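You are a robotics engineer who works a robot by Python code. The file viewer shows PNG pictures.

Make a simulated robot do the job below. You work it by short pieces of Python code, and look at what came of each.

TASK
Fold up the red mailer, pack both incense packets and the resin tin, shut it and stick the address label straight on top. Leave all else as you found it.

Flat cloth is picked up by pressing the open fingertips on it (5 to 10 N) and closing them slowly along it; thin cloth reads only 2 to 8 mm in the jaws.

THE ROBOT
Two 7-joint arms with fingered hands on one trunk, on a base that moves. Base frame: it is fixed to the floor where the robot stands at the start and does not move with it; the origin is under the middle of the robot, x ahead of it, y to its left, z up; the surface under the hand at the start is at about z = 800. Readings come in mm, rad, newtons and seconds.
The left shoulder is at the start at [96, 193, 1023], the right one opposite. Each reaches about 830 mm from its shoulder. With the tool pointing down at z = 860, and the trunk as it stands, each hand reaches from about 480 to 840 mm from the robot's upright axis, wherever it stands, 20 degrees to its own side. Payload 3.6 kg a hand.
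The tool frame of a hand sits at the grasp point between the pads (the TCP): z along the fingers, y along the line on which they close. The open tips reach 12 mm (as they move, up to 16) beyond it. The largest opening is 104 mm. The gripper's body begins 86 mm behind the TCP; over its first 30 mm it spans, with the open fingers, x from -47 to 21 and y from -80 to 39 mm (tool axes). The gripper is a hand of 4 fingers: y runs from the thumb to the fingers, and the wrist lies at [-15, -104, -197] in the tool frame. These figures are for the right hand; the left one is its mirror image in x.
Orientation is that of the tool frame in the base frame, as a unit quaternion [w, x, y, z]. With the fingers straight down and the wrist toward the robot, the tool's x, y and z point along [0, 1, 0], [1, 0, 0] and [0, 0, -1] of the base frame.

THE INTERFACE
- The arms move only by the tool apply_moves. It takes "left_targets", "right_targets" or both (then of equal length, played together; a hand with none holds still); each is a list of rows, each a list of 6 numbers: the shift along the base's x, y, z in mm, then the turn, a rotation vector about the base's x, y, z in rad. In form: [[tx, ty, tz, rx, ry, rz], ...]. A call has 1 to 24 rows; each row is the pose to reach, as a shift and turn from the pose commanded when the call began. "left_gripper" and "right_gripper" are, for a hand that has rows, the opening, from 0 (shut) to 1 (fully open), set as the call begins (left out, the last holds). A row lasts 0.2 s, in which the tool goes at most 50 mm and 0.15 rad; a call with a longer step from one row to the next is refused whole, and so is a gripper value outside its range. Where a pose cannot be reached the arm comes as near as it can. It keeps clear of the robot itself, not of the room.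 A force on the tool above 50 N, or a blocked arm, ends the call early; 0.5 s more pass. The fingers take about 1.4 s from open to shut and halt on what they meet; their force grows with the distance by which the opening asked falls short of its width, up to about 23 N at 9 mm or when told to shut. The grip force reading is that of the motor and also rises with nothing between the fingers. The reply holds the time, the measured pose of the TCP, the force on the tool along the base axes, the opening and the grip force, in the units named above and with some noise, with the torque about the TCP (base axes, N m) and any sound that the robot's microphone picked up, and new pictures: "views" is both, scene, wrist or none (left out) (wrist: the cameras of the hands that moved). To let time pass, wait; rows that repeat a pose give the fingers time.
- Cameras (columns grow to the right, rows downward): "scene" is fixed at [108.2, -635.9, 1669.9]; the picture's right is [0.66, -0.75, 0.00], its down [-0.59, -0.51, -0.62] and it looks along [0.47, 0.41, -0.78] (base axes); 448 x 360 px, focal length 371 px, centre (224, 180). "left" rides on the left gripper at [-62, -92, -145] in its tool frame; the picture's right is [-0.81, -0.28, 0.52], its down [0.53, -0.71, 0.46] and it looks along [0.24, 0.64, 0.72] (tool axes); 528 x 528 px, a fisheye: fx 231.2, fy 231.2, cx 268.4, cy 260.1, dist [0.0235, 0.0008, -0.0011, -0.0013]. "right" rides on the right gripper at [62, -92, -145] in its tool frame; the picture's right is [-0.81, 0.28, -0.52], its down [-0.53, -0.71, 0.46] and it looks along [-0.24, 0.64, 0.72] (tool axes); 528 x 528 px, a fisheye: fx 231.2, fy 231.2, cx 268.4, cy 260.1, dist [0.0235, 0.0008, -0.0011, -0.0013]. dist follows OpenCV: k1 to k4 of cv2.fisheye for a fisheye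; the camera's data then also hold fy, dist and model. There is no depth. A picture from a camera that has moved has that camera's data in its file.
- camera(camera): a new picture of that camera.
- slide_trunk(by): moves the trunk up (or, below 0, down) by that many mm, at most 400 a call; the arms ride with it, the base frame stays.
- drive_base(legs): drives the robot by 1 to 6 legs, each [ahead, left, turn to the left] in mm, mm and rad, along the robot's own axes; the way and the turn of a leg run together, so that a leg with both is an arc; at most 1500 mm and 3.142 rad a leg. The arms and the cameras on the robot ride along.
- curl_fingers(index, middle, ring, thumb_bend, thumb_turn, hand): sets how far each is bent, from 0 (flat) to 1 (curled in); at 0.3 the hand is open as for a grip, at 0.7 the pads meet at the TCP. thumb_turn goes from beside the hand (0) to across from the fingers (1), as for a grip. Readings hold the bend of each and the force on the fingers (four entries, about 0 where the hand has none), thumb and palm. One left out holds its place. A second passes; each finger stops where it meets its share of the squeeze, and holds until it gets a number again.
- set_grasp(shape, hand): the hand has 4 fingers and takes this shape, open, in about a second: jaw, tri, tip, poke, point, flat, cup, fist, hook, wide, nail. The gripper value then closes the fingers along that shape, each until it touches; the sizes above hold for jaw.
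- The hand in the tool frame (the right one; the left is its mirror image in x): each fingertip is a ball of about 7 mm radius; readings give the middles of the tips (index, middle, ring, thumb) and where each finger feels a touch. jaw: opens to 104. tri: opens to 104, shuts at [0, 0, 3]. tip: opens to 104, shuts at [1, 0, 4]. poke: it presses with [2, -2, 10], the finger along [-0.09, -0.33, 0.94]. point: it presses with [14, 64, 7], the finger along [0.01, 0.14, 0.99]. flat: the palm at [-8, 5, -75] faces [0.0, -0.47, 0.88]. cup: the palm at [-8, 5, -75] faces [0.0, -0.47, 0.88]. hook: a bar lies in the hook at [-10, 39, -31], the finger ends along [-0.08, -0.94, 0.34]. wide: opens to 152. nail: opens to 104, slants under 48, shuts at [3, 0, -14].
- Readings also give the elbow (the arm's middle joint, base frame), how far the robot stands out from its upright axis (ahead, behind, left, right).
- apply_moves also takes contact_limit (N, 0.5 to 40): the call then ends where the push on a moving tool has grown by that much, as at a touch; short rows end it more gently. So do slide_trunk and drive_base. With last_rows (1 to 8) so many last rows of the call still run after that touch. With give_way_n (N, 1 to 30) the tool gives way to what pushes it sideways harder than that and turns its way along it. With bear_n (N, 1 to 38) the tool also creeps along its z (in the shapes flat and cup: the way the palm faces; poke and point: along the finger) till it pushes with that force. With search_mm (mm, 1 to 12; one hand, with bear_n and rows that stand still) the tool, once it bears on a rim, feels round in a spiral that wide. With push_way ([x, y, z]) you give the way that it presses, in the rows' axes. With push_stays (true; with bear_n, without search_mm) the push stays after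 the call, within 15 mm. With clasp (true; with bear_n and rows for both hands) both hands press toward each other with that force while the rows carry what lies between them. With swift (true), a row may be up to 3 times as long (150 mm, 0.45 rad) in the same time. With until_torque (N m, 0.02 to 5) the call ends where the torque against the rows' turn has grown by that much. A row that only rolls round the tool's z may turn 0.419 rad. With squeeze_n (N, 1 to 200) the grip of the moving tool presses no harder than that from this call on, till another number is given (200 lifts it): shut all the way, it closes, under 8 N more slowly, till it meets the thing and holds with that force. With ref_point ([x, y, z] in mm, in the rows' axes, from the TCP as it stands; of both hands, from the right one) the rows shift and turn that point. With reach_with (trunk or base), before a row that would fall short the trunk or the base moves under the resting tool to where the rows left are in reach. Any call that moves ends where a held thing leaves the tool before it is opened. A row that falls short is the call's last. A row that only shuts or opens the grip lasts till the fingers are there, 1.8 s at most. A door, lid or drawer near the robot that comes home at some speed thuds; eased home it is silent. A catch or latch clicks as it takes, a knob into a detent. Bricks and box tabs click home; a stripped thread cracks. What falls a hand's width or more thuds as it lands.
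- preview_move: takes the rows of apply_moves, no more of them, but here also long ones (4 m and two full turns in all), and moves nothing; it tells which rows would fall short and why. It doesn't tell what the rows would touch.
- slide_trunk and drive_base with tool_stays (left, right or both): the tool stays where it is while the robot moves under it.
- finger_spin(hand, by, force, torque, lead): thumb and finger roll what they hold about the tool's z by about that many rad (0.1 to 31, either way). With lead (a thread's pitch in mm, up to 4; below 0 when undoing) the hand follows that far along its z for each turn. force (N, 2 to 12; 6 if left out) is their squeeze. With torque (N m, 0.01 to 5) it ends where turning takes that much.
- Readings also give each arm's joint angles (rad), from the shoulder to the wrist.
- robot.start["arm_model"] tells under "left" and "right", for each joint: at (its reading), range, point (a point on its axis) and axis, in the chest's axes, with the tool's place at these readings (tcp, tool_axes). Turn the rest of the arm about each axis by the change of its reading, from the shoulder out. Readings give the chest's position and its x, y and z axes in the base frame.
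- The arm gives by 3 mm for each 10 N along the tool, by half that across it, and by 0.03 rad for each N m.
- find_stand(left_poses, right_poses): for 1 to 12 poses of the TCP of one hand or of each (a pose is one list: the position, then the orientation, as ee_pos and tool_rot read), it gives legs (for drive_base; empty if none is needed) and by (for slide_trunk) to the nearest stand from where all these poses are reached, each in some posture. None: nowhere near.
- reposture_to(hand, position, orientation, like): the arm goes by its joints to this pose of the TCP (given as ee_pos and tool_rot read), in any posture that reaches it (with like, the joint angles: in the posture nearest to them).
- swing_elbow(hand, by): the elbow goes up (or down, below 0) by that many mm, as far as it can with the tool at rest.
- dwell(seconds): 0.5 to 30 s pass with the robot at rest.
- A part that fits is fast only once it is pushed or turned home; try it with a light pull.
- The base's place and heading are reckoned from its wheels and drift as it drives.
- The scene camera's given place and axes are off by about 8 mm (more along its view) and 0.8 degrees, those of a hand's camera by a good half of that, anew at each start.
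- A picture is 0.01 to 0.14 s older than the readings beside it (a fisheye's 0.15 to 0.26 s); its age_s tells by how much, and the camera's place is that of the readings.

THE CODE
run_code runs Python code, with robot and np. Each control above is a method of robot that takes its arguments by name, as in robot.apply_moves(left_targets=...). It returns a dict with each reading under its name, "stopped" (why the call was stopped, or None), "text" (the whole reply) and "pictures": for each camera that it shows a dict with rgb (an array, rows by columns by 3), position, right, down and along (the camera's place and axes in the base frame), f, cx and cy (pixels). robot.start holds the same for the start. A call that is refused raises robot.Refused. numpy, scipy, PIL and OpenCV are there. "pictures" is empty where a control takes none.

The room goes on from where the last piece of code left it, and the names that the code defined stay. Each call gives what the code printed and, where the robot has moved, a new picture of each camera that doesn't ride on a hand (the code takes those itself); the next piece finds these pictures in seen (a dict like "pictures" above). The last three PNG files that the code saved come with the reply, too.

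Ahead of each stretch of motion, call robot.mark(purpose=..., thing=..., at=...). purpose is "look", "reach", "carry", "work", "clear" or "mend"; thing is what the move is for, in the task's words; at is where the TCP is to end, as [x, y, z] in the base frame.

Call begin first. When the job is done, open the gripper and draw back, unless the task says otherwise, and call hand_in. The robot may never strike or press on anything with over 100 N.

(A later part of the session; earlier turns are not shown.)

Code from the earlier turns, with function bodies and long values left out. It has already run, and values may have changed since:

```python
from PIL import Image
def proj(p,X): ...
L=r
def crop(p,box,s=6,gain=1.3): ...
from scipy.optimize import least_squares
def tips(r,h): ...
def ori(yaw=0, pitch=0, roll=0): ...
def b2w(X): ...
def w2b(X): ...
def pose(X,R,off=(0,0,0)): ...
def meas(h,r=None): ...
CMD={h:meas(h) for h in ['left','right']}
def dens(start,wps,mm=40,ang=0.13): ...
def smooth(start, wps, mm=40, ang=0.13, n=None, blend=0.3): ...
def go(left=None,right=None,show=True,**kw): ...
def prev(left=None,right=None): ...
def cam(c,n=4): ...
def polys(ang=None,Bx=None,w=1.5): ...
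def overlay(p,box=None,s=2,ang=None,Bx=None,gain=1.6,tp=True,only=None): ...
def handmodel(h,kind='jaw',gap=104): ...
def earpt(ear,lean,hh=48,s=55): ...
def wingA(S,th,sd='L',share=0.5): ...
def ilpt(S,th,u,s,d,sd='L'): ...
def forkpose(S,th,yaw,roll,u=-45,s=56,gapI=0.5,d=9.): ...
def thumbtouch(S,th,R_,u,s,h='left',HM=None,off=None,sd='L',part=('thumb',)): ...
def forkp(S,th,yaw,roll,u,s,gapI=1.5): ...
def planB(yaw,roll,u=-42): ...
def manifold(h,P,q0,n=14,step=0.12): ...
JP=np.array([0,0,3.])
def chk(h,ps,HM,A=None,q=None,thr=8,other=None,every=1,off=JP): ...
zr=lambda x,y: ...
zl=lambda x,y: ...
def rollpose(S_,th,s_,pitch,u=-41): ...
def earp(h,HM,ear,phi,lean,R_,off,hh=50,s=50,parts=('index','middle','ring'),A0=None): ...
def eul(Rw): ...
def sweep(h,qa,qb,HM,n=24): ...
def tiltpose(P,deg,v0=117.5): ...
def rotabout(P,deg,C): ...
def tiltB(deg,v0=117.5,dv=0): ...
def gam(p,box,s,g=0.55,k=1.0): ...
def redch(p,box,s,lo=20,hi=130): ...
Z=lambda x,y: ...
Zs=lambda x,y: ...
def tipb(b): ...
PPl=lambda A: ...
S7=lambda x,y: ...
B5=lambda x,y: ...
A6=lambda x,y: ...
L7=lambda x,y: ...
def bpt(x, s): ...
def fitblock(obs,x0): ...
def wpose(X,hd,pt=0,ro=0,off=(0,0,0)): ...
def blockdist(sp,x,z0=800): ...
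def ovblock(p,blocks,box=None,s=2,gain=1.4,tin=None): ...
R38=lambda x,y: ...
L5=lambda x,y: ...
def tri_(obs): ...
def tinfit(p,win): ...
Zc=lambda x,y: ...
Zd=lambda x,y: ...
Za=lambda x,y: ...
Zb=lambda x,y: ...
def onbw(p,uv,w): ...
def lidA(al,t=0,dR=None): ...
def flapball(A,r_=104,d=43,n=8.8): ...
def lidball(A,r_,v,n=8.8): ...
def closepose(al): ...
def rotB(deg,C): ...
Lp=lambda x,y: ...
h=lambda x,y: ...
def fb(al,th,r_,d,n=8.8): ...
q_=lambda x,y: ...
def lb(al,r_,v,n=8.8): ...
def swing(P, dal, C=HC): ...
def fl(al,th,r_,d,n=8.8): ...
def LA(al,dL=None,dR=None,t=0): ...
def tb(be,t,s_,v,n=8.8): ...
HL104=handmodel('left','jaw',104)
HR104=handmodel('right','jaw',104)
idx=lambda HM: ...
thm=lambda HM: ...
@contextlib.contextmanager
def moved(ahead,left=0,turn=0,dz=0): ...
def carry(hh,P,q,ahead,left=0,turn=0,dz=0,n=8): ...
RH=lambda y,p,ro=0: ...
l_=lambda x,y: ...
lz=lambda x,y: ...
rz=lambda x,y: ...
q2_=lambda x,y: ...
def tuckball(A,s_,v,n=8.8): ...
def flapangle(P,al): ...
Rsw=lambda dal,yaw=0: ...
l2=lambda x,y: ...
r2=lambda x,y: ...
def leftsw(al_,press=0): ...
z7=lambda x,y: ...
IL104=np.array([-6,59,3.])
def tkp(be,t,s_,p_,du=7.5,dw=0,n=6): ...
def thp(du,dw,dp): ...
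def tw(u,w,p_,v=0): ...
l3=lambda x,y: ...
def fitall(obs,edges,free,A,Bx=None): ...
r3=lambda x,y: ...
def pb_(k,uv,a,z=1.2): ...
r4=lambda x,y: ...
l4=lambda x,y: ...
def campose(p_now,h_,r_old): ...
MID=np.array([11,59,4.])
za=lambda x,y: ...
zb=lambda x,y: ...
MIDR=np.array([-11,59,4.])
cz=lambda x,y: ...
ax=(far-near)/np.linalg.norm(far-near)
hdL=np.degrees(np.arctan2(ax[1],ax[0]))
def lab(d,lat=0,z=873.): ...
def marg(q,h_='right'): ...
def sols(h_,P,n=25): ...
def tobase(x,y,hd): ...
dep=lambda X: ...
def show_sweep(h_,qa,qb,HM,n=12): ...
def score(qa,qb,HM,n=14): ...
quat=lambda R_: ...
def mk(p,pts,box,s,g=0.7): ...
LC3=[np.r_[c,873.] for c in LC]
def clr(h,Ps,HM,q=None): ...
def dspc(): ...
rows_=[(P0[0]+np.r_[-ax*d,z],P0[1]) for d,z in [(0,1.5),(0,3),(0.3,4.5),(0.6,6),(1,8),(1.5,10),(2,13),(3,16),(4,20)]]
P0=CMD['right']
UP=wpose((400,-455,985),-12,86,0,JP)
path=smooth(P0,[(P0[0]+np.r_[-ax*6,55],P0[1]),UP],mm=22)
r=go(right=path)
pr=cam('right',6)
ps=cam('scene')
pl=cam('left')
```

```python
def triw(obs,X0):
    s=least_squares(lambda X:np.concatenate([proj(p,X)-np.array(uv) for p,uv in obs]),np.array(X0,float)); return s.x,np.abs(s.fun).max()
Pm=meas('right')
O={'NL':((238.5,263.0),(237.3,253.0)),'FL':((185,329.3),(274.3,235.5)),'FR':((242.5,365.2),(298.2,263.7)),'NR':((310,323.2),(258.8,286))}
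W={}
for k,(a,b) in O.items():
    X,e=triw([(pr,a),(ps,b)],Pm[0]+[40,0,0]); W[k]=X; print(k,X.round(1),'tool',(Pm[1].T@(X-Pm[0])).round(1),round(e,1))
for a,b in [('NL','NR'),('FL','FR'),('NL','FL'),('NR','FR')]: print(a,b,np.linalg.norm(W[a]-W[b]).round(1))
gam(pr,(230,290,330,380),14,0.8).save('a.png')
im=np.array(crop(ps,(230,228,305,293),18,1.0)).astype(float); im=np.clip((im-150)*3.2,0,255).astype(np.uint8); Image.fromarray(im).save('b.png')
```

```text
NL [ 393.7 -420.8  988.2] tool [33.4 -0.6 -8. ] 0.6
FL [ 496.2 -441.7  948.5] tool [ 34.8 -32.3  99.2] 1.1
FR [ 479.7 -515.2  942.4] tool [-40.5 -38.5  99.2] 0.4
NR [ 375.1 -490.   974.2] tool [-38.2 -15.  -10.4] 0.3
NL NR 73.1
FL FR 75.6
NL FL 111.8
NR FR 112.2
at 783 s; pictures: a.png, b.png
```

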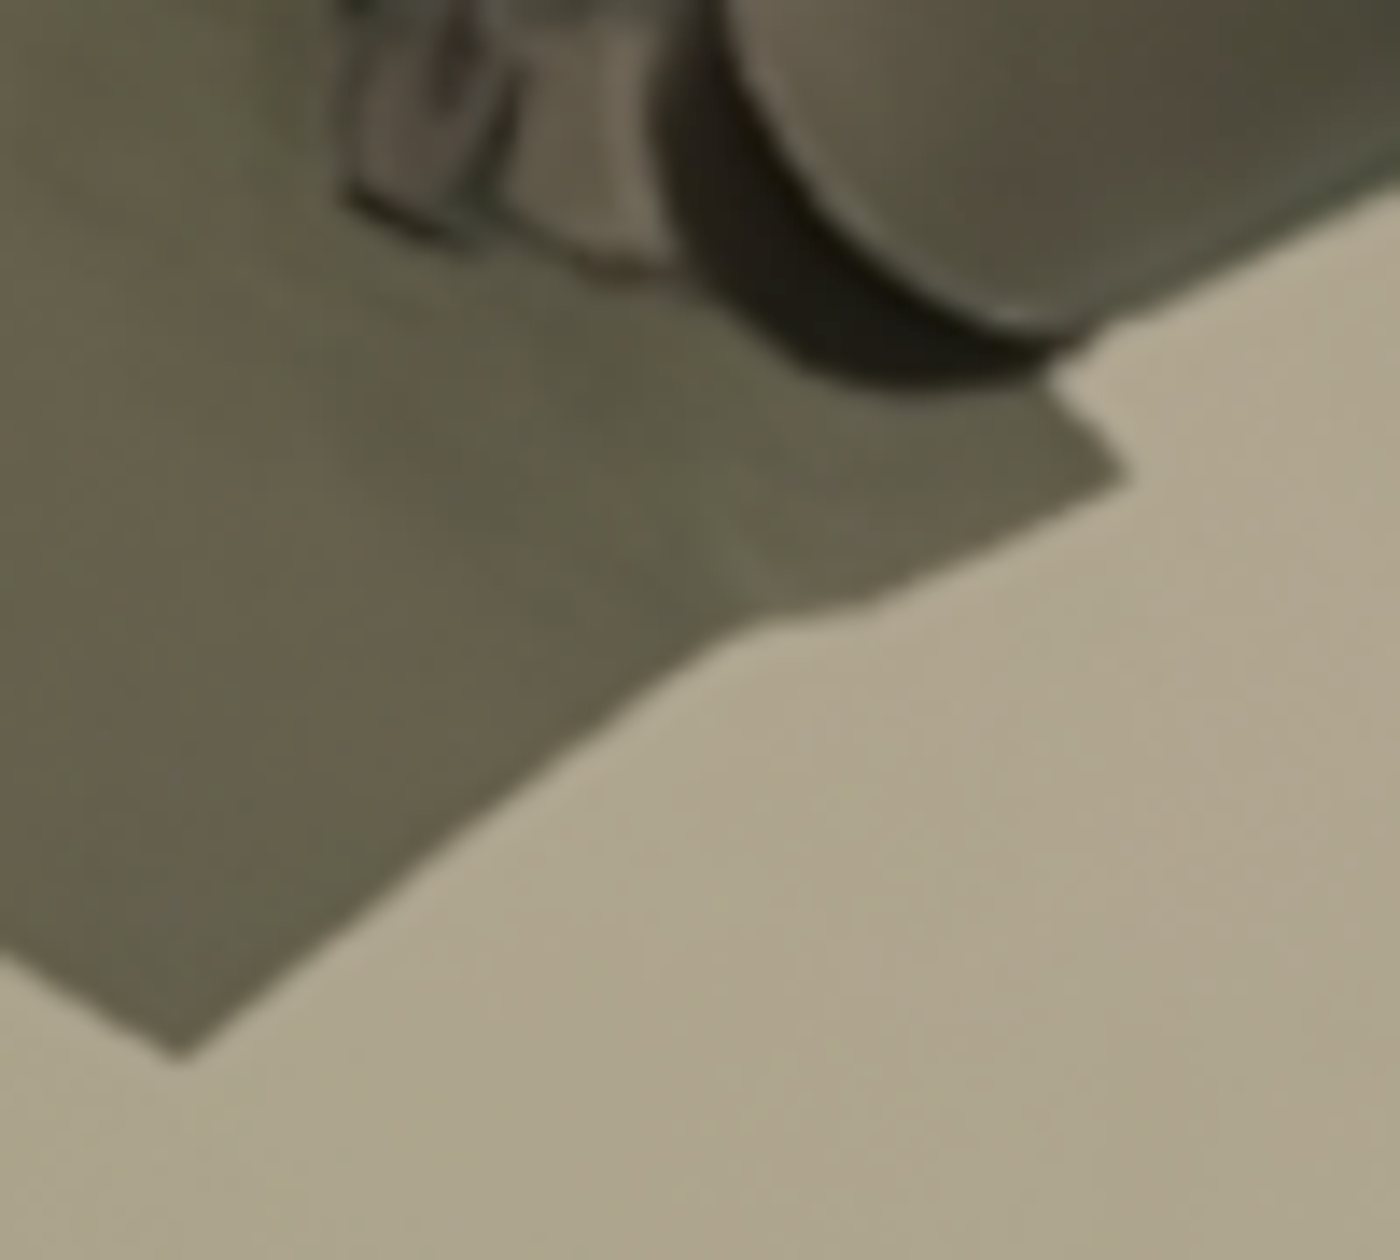

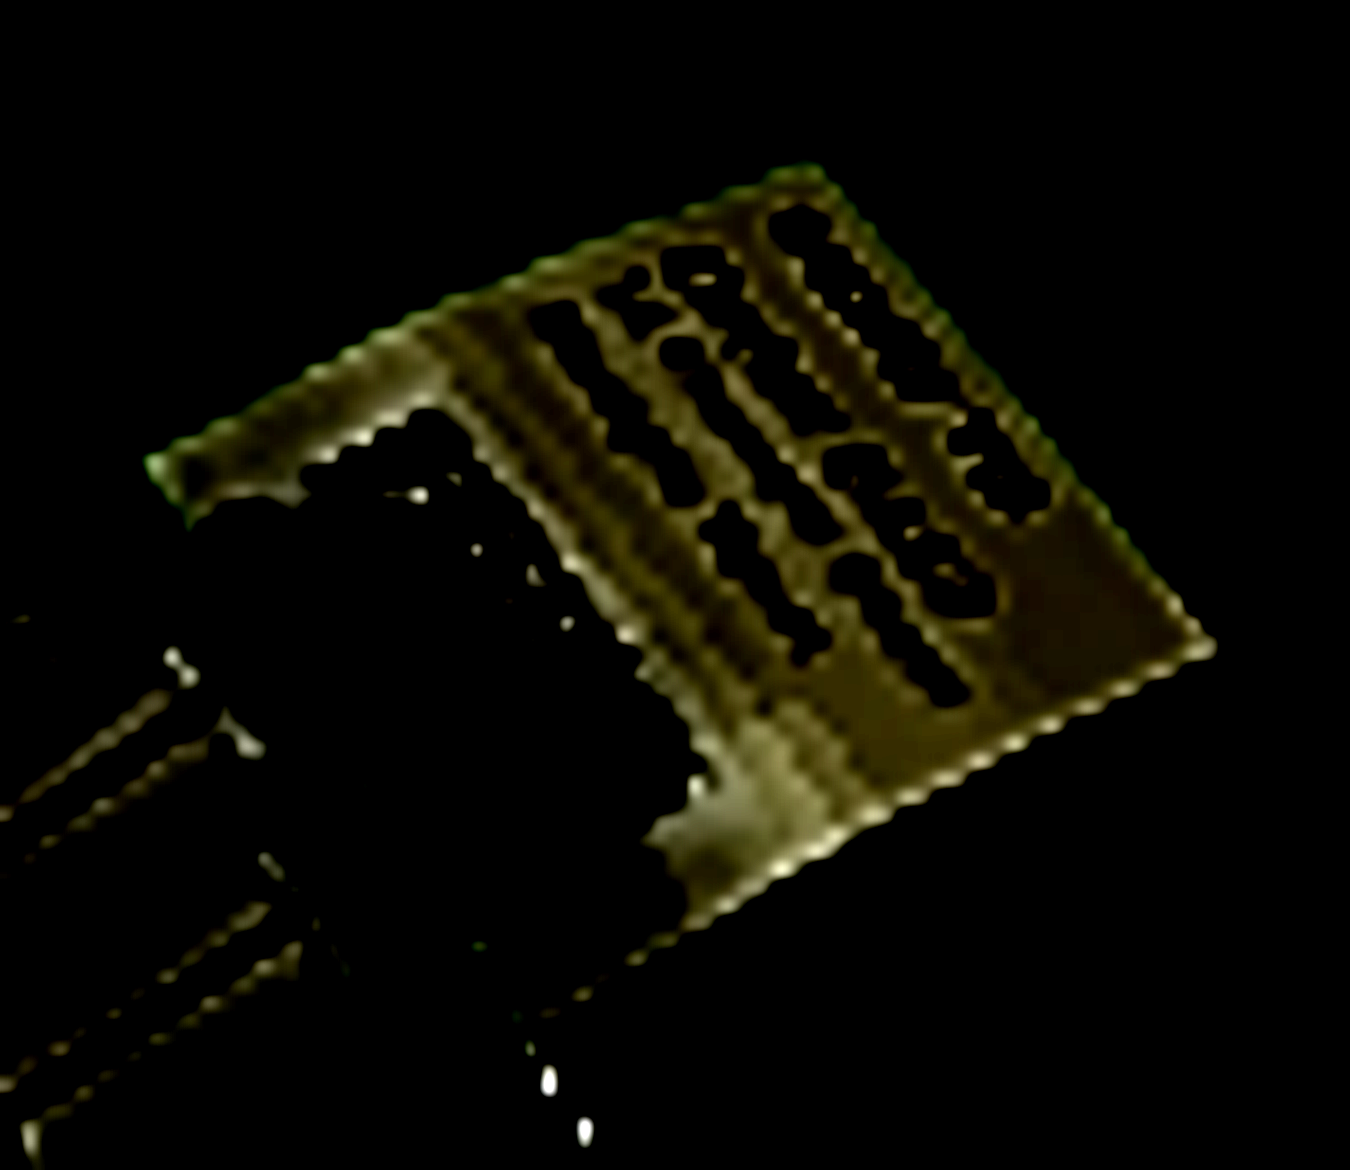

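```python
FC=np.array([-2.9,-35.4,99.2])
HOV=pose((56,-15,92),ori(0,80,-8),FC); print(w2b(HOV[0]))
VIA=pose((-85,-130,172),ori(-3,82,-7),JP)
pathR=smooth(CMD['right'],[VIA,HOV],mm=36); print(len(pathR))
HRs=handmodel('right','jaw',0)
q=clr('right',pathR,HRs)
PL=pose((-41,-12,100),ori(0,70,-8),JP)
AS=LA(91,89,101,90)
q2=clr('right',dens(HOV,[PL],15),HRs,q)
chk('right',[HOV,PL],HRs,AS,q=q,thr=15)
print('MID',MID,IL104,MIDR)
LH=pose((28,70,112),ori(-88,-9,0),MID); LP=pose((28,-15,81),ori(-88,-9,0),MID)
pathL=smooth(CMD['left'],[pose((15,125,118),ori(-88,-3,0),MID),LH],n=len(pathR))
ql=chk('left',pathL+dens(LH,[LP],25),HL104,AS,thr=15,every=3,off=MID)
prev(left=pathL+[LP],right=pathR+[PL])
# the right hand's smoothing poses
S0=pose((-5,-15,80),ori(0,20,0),(-11,59,4)); S1=pose((-56,-15,78),ori(0,20,0),(-11,59,4))
W0=pose((-80,-12,105),ori(0,68,-6),JP)
pth=smooth(PL,[W0,pose((-15,-15,110),ori(0,25,0),(-11,59,4)),S0,S1])
q3=clr('right',pth,HR104,q2); chk('right',pth,HR104,AS,q=q2,thr=15)
```

```text
[-35.5458  -4.879  143.1776]
18
0 [ 418. -426.  984.] e 0 [-0.4  0.5  0.9  1.8  0.4  0.9  0.6] {}
1 [ 439. -398.  983.] e 0 [-0.4  0.5  0.8  1.9  0.4  0.8  0.6] {}
2 [ 460. -369.  983.] e 0 [-0.3  0.4  0.8  2.   0.3  0.8  0.5] {}
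3 [ 481. -341.  982.] e 0 [-0.3  0.4  0.7  2.   0.3  0.7  0.5] {}
4 [ 502. -312.  981.] e 0 [-0.3  0.4  0.6  2.1  0.3  0.7  0.4] {}
5 [ 524. -284.  980.] e 0 [-0.2  0.4  0.6  2.1  0.3  0.6  0.4] {}
6 [ 545. -256.  979.] e 0 [-0.1  0.4  0.5  2.1  0.3  0.5  0.4] {}
7 [ 566. -227.  978.] e 0 [-0.1  0.4  0.4  2.2  0.2  0.5  0.3] {}
8 [ 586. -198.  977.] e 0 [-0.   0.4  0.3  2.2  0.2  0.4  0.3] {}
9 [ 606. -169.  975.] e 0 [0.1 0.4 0.2 2.2 0.2 0.4 0.2] {}
10 [ 627. -141.  974.] e 0 [0.2 0.4 0.1 2.2 0.1 0.3 0.2] {}
11 [ 647. -111.  973.] e 0 [0.2 0.4 0.  2.1 0.1 0.3 0.2] {}
12 [665. -81. 970.] e 0 [ 0.3  0.3 -0.   2.1  0.1  0.2  0.1] {}
13 [683. -51. 968.] e 0 [ 0.4  0.3 -0.1  2.1  0.   0.2  0.1] {}
14 [697. -18. 963.] e 0 [ 0.4  0.2 -0.2  2.   0.   0.2  0.1] {}
15 [708.  14. 958.] e 0 [ 0.5  0.2 -0.2  2.  -0.   0.2  0. ] {}
16 [714.  48. 951.] e 0 [ 0.5  0.1 -0.3  1.9 -0.1  0.2  0. ] {'wrist/ctr': 32}
17 [720.  83. 943.] e 0 [ 0.5  0.  -0.3  1.9 -0.1  0.2 -0. ] {'wrist/ctr': 29}
0 [718.  80. 929.] e 0 [ 0.5  0.  -0.3  1.9 -0.1  0.1 -0. ] {'wrist/ctr': 30}
1 [715.  77. 915.] e 0 [ 0.5  0.  -0.3  1.9 -0.1  0.1 -0. ] {'wrist/ctr': 31}
2 [713.  74. 901.] e 0 [ 0.5  0.  -0.3  1.9 -0.1  0.  -0. ] {'wrist/ctr': 32}
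  0 [-33.  -5. 143.] e 0 [ 0.5  0.  -0.3  1.9 -0.1  0.2 -0. ]   
  1 [-41. -12. 100.] e 0 [ 0.5  0.  -0.3  1.9 -0.1  0.  -0. ]  thumb-F:8 thumb-lid:8 thumb-tuck:9 
MID [11. 59.  4.] [-6. 59.  3.] [-11.  59.   4.]
  2 [  1. 148. 100.] e 0 [ 1.8  1.1 -1.3  1.7  1.9 -1.  -0.8] h99 w140  
  5 [  8. 137. 108.] e 0 [ 1.9  1.  -1.4  1.6  1.9 -1.1 -0.7] h111 w146  
  8 [ 14. 123. 114.] e 0 [ 1.9  0.9 -1.4  1.6  1.8 -1.1 -0.7] h115 w154  
  11 [ 19. 106. 115.] e 0 [ 2.   0.9 -1.4  1.5  1.8 -1.2 -0.6] h123 w164  
  14 [ 24.  88. 114.] e 0 [ 2.   0.8 -1.4  1.5  1.8 -1.2 -0.6] h134 w176  
  17 [ 28.  70. 112.] e 0 [ 2.   0.7 -1.4  1.4  1.7 -1.2 -0.6] h147 w190  
  20 [28.  6. 89.] e 0 [ 2.   0.5 -1.5  1.3  1.7 -1.2 -0.5] h179 w228 index-lid:8 middle-lid:7 ring-lid:10 
  21 [ 28. -15.  81.] e 0 [ 2.   0.5 -1.5  1.2  1.7 -1.1 -0.5] h192 w243 index-lid:1 middle-lid:-1 ring-lid:3 
every row is in reach
left fingertips at the last pose, as now bent (base frame): [[768.0, 83.0, 882.0], [785.0, 87.0, 882.0], [800.0, 91.0, 883.0], [745.0, 197.0, 902.0]]
right fingertips at the last pose, as now bent (base frame): [[715.0, 82.0, 904.0], [718.0, 66.0, 906.0], [717.0, 49.0, 908.0], [711.0, 75.0, 897.0]]
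0 [684.  68. 904.] e 0 [ 0.4  0.  -0.3  2.1 -0.1 -0.1 -0. ] {}
1 [679.  68. 902.] e 0 [ 0.4  0.  -0.3  2.1 -0.1 -0.3 -0. ] {}
2 [679.  69. 900.] e 0 [ 0.4  0.  -0.3  2.2 -0.1 -0.5 -0. ] {}
3 [681.  71. 897.] e 0 [ 0.5 -0.  -0.3  2.2 -0.1 -0.7 -0. ] {}
4 [682.  72. 894.] e 0 [ 0.5 -0.  -0.3  2.2 -0.1 -0.9 -0. ] {}
5 [684.  74. 890.] e 0 [ 0.6 -0.1 -0.3  2.2 -0.1 -1.1 -0. ] {}
6 [687.  76. 884.] e 0 [ 0.7 -0.1 -0.3  2.2 -0.1 -1.2 -0. ] {}
7 [680.  74. 864.] e 0 [ 0.7 -0.1 -0.3  2.1 -0.1 -1.3 -0. ] {'thumb/ctr': 33}
8 [644.  66. 862.] e 0 [ 0.6 -0.1 -0.3  2.3 -0.1 -1.4 -0. ] {'thumb/ctr': 31}
  0 [-71. -12. 103.] e 0 [ 0.4  0.  -0.3  2.1 -0.1 -0.1 -0. ]  thumb-F:13 
  1 [-76. -10. 101.] e 0 [ 0.4  0.  -0.3  2.1 -0.1 -0.3 -0. ]   
  2 [-76.  -9.  98.] e 0 [ 0.4  0.  -0.3  2.2 -0.1 -0.5 -0. ]   
  3 [-74.  -8.  95.] e 0 [ 0.5 -0.  -0.3  2.2 -0.1 -0.7 -0. ]   
  4 [-72.  -7.  92.] e 0 [ 0.5 -0.  -0.3  2.2 -0.1 -0.9 -0. ]   
  5 [-70.  -5.  88.] e 0 [ 0.6 -0.1 -0.3  2.2 -0.1 -1.1 -0. ]   
  6 [-67.  -4.  81.] e 0 [ 0.7 -0.1 -0.3  2.2 -0.1 -1.2 -0. ]   
  7 [-75.  -4.  61.] e 0 [ 0.7 -0.1 -0.3  2.1 -0.1 -1.3 -0. ]  index-lid:0 middle-lid:-1 ring-lid:4 
  8 [-112.   -4.   59.] e 0 [ 0.6 -0.1 -0.3  2.3 -0.1 -1.4 -0. ]  index-F:11 index-lid:-2 index-tuck:6 middle-F:9 middle-lid:-2 middle-tuck:7 ring-F:11 ring-lid:2 ring-tuck:9
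at 783 s; pictures: scene
```

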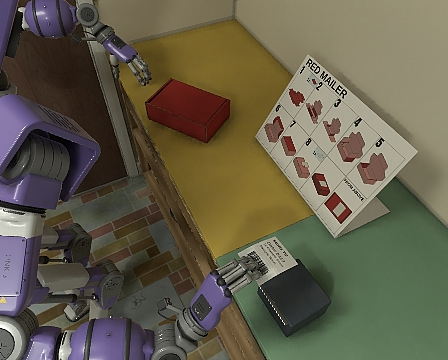

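```python
robot.mark(purpose='carry',thing='address label',at=[float(x) for x in PL[0].round(0)])
r=go(left=pathL,right=pathR)
import time; time.sleep(1.0)
pr=cam('right',6); ps=cam('scene',6); pl=cam('left',6)
Pm=meas('right')
TL={'NL':(33.4,-0.6,-8),'FL':(34.8,-32.3,99.2),'FR':(-40.5,-38.5,99.2),'NR':(-38.2,-15,-10.4)}
Wp=[Pm[0]+Pm[1]@np.array(v) for v in TL.values()]
print([w2b(X).round(1) for X in Wp])
mk(pr,Wp,(120,180,360,420),6,0.55).save('a.png')
mk(ps,Wp,(130,60,250,160),13).save('b.png')
mk(pl,Wp,(150,100,390,340),6).save('c.png')
```

```text
t=787.3 stopped=None
 left: box=[ 15.1 127.  124.5] err=[ 0.1 -0.3 -0.7] rerr=0.012 F=[0.4 0.  0.3] T=[0.0, 0.01, 0.0] gap=102.1 ff=[0.0, 0.0, 0.0, 0.1, 0.0, 0.0]
   tips=[[10.3, 68.2, 112.0], [27.9, 70.5, 111.7], [43.2, 70.6, 113.5], [14.0, 186.7, 132.1]] q=[2.01, 0.69, -1.44, 1.42, 1.75, -1.23, -0.57] elb=[-145.  423.  320.]
 right: box=[-36.4  -2.2 143.8] err=[-0.8  2.7  0.6] rerr=0.004 F=[0.7 0.3 0.7] T=[0.0, -0.02, -0.04] gap=0.0 ff=[10.0, 7.6, 0.1, 0.0, 17.4, 0.0]
   tips=[[-32.1, 2.2, 148.4], [-31.9, -12.0, 149.0], [-38.3, -29.0, 149.6], [-34.2, -3.3, 141.2]] q=[0.51, 0.01, -0.33, 1.87, -0.11, 0.18, -0.04] elb=[-534.  -39.   28.]
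 | right_touch: [[4.6, 2.8, 3.1], [-9.0, 0.3, 3.2], -, [-1.3, 0.9, 2.3]]
[array([-44.3,  31. , 139.9]), array([55.7, 25.1, 90.2]), array([ 54.4, -50.3,  94.7]), array([-49.3, -41.8, 136.4])]
at 787 s; pictures: scene, a.png, b.png, c.png
```

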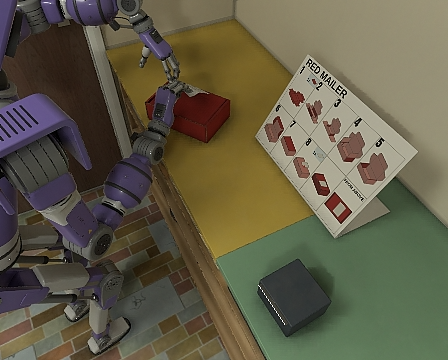

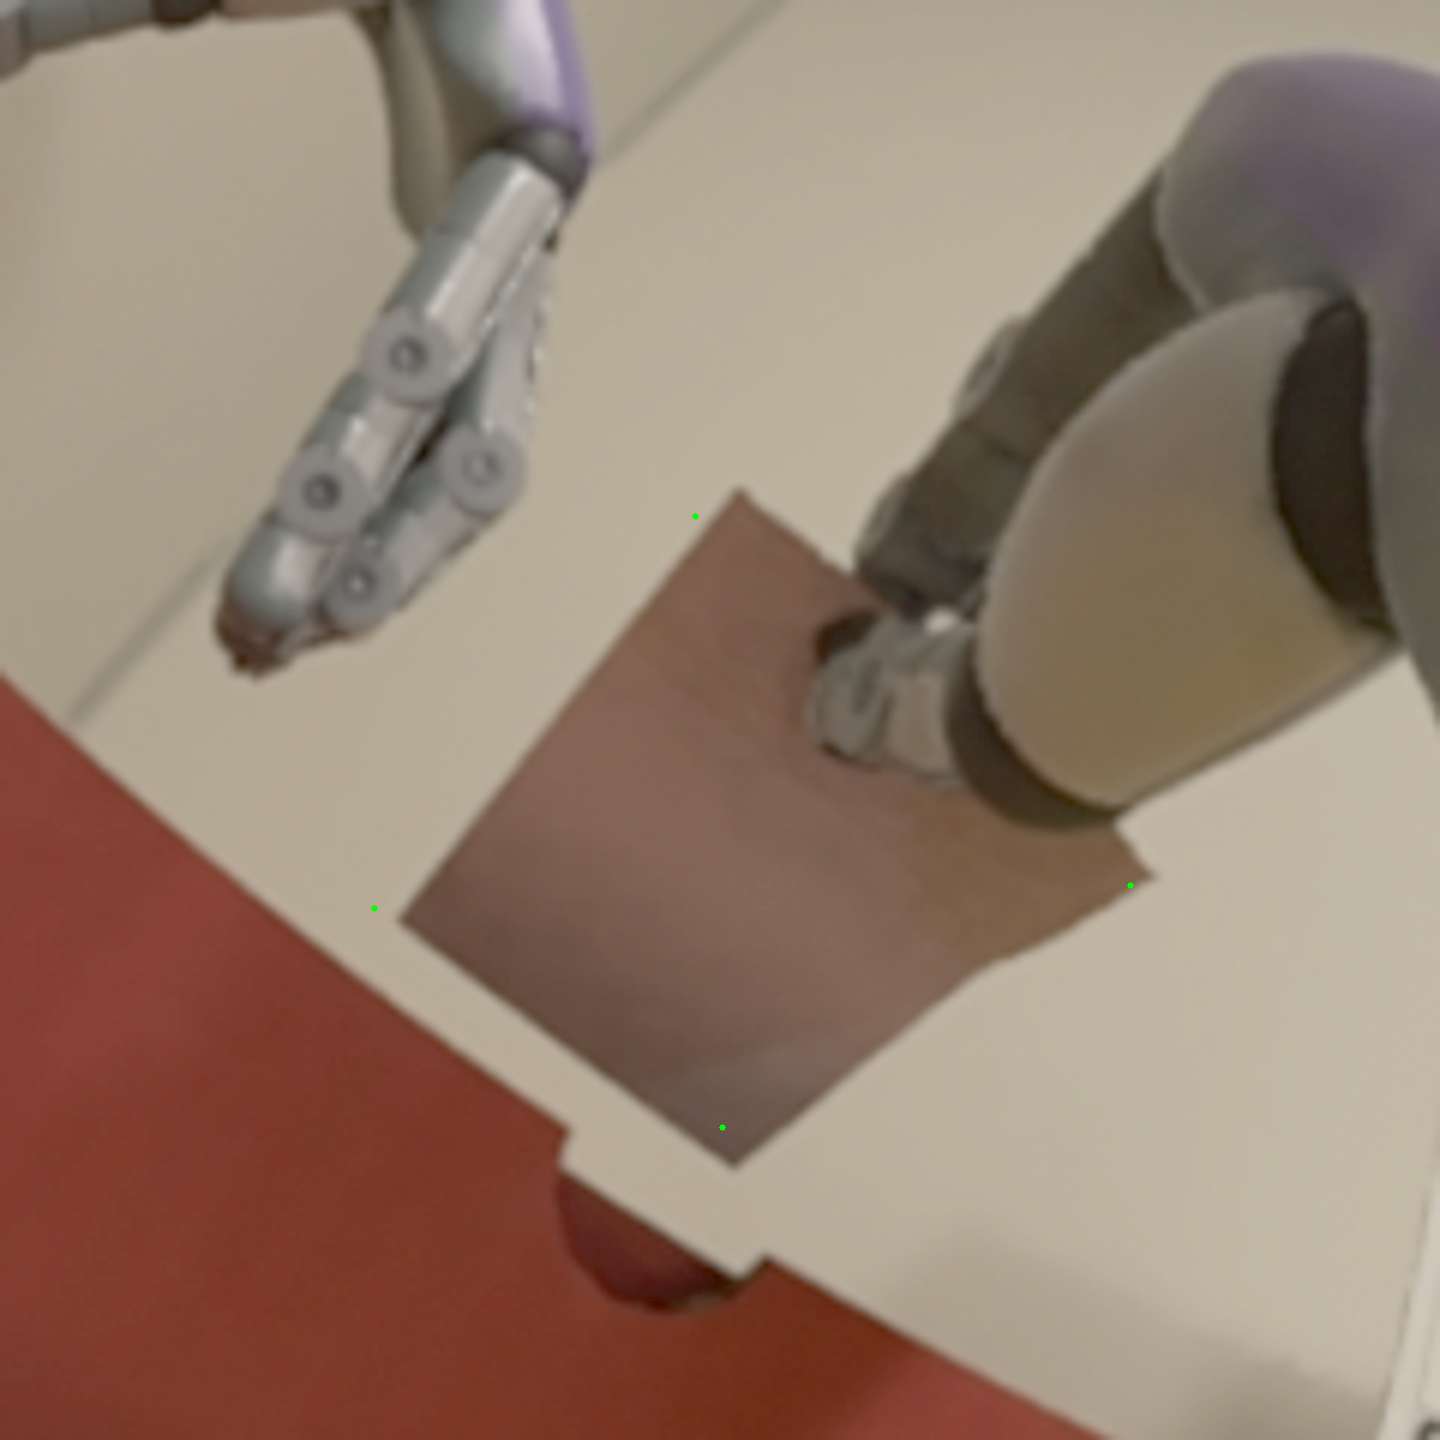

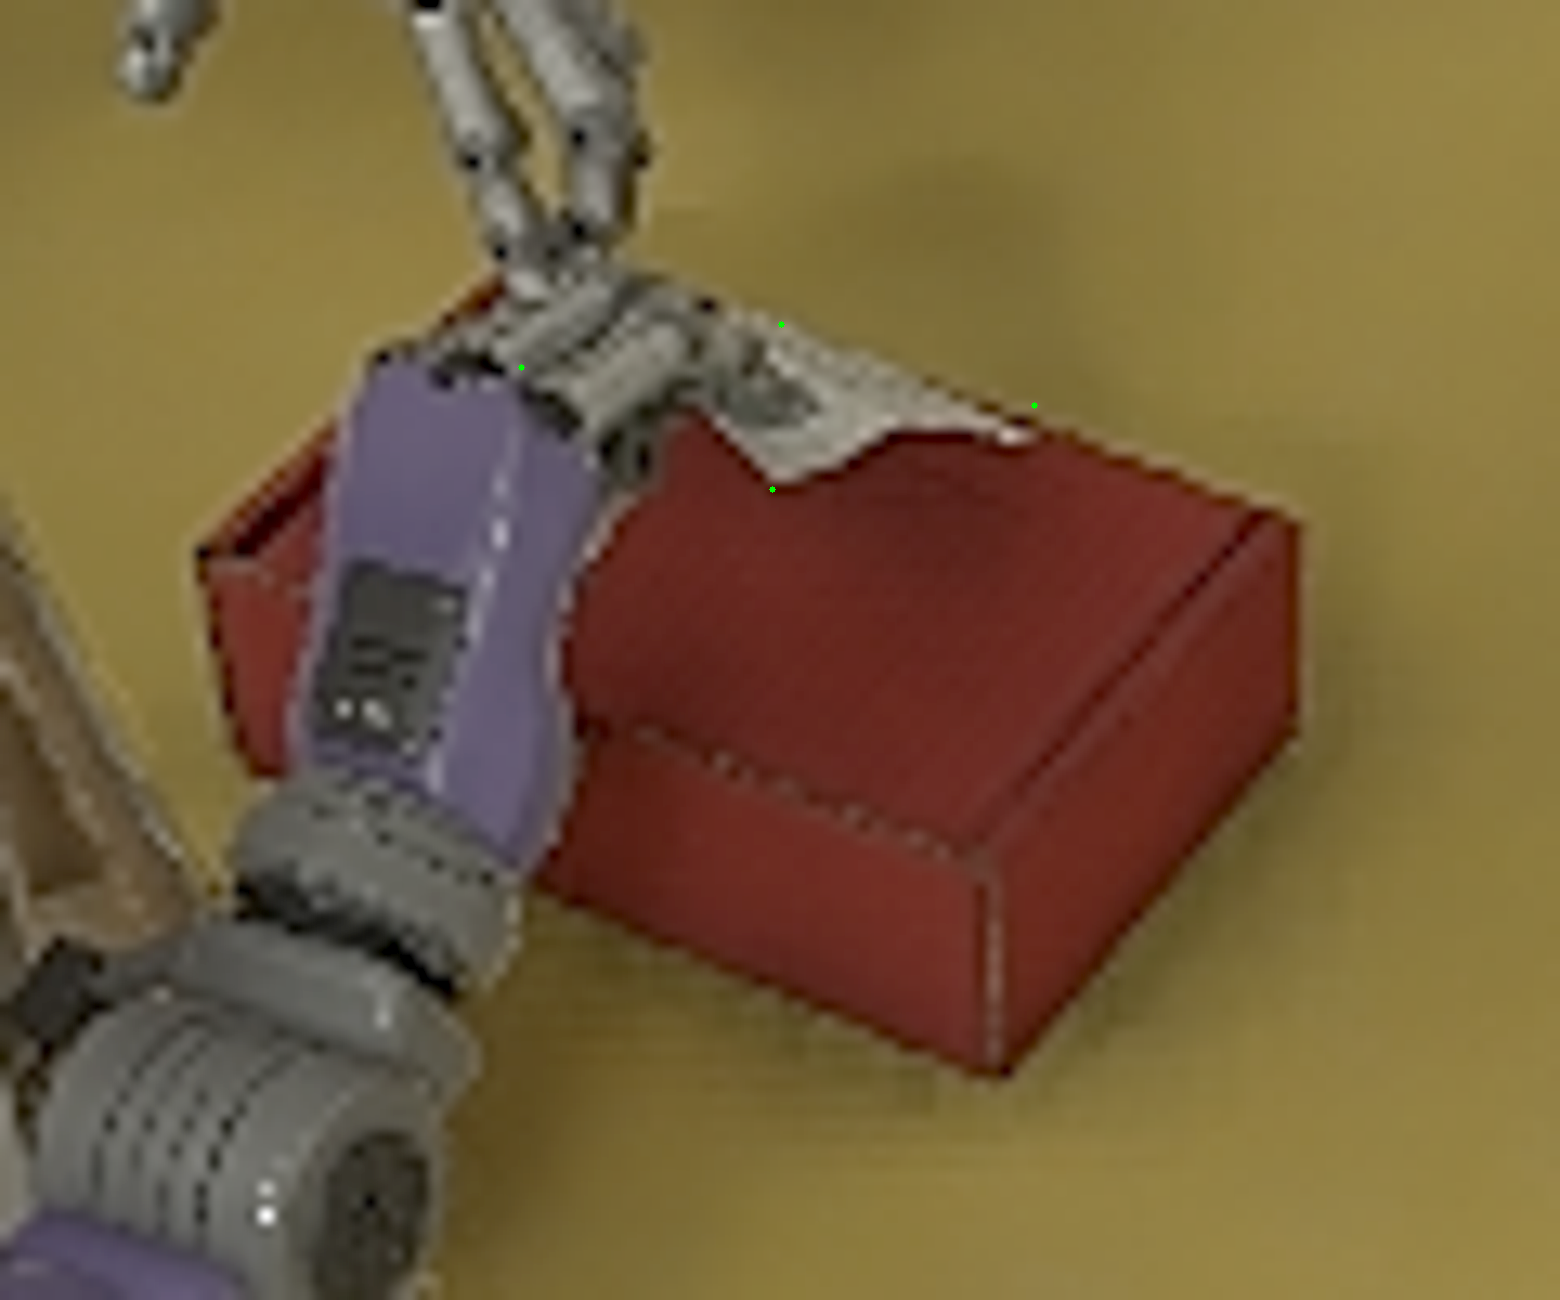

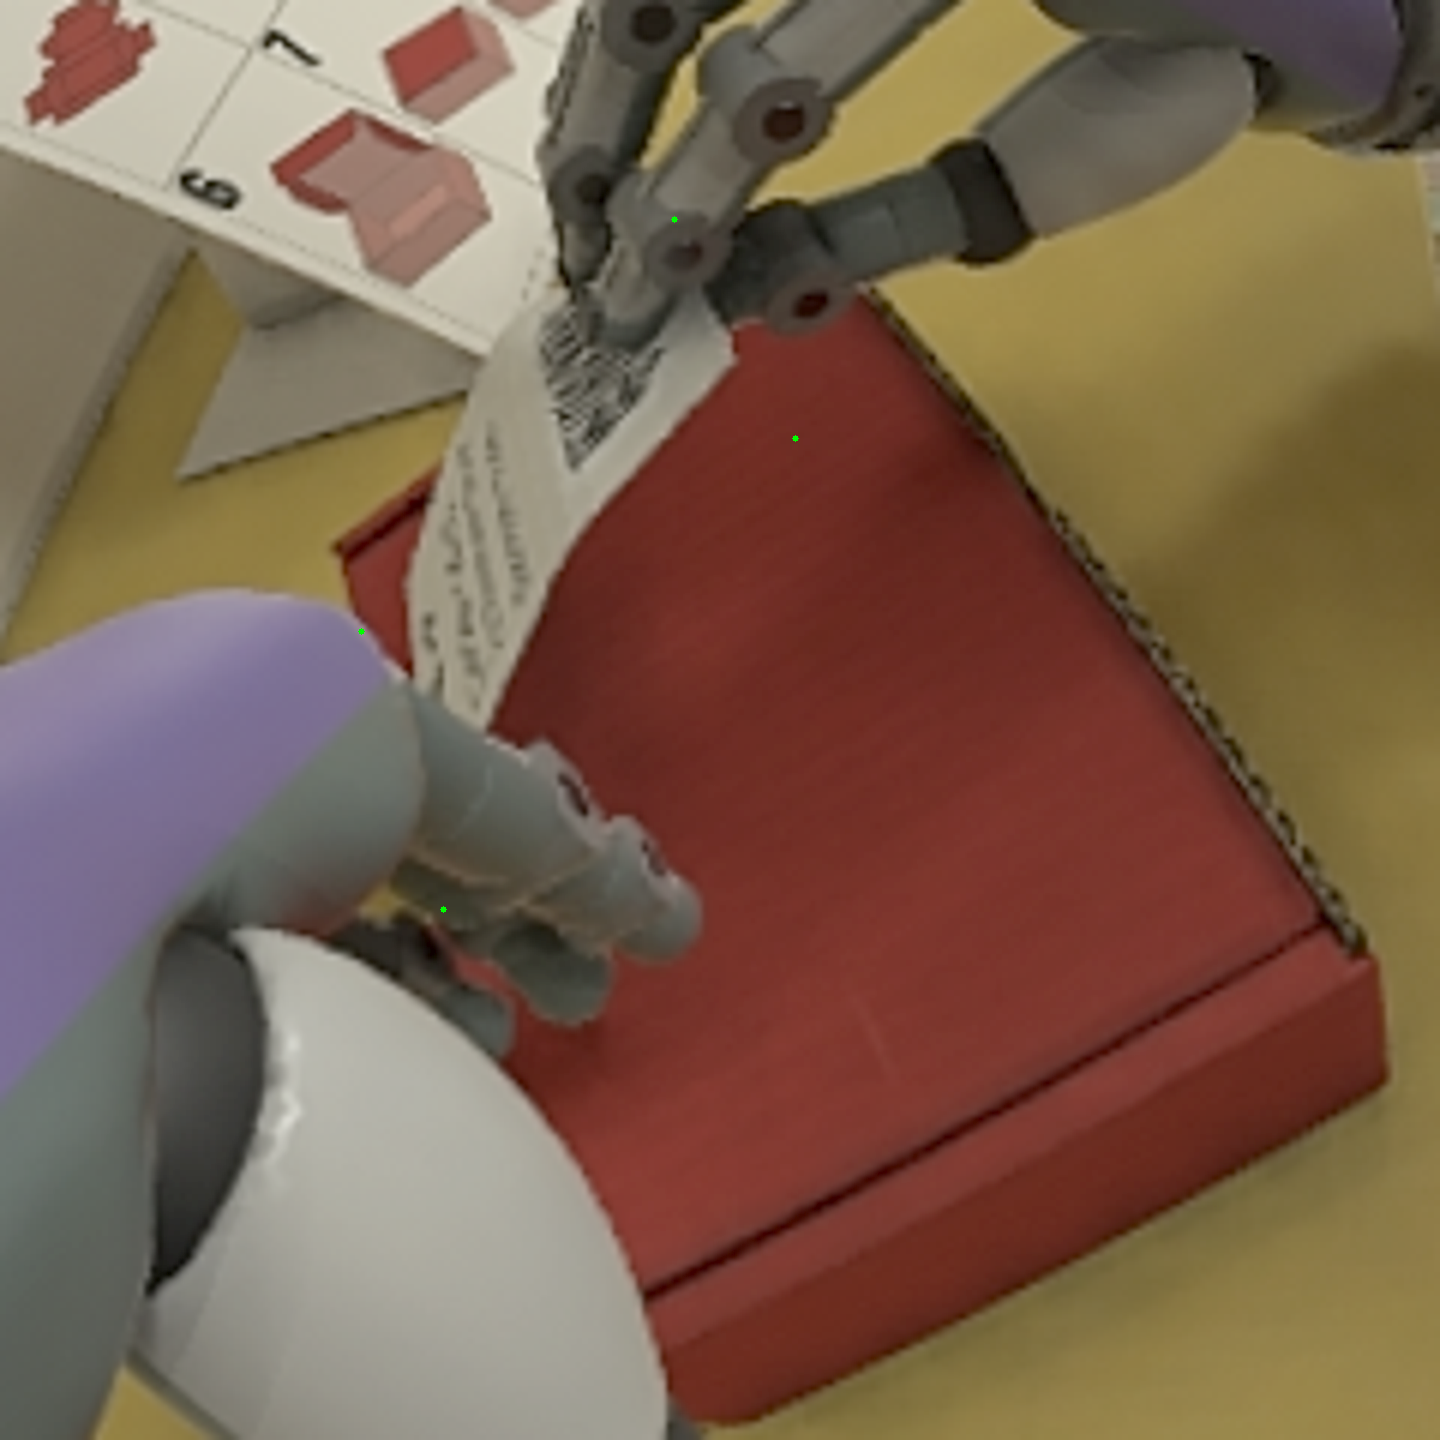

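```python
r=robot.camera(camera='scene'); print([k for k in r.keys()])
overlay(pl,(150,100,400,350),6,AS,gain=1.3,tp=False,only=['lid','F']).save('a.png')
overlay(ps,(130,60,250,160),13,AS,gain=1.3,tp=False,only=['lid','F']).save('b.png')
overlay(pr,(0,150,400,500),4,AS,gain=1.3,tp=False,only=['lid','F']).save('c.png')
print(polys(AS).keys())
for k in ('lid','F'): print(k,[w2b(x).round(1) for x in polys(AS)[k]])
```

```text
['stopped', 'text', 'taken', 'pictures']
dict_keys(['base', 'F', 'K', 'lid', 'tuck', 'eKL', 'eFL', 'SL', 'PL', 'IL', 'dL', 'eKR', 'eFR', 'SR', 'PR', 'IR', 'dR', 'slot0', 'slot1', 'slot2', 'slot3'])
lid [array([  73.9, -106. ,   72.9]), array([ 73.9, 106. ,  72.9]), array([-70.1, 106. ,  70.4]), array([ -70.1, -106. ,   70.4])]
F [array([ -74.2, -113. ,    1.2]), array([ -73. , -113. ,   72.2]), array([-73. , -11. ,  72.2]), array([-73.1,  -7. ,  65.7]), array([-73.1,   0. ,  63.2]), array([-73.1,   7. ,  65.7]), array([-73. ,  11. ,  72.2]), array([-73. , 113. ,  72.2]), array([-74.2, 113. ,   1.2])]
at 787 s; pictures: a.png, b.png, c.png
```

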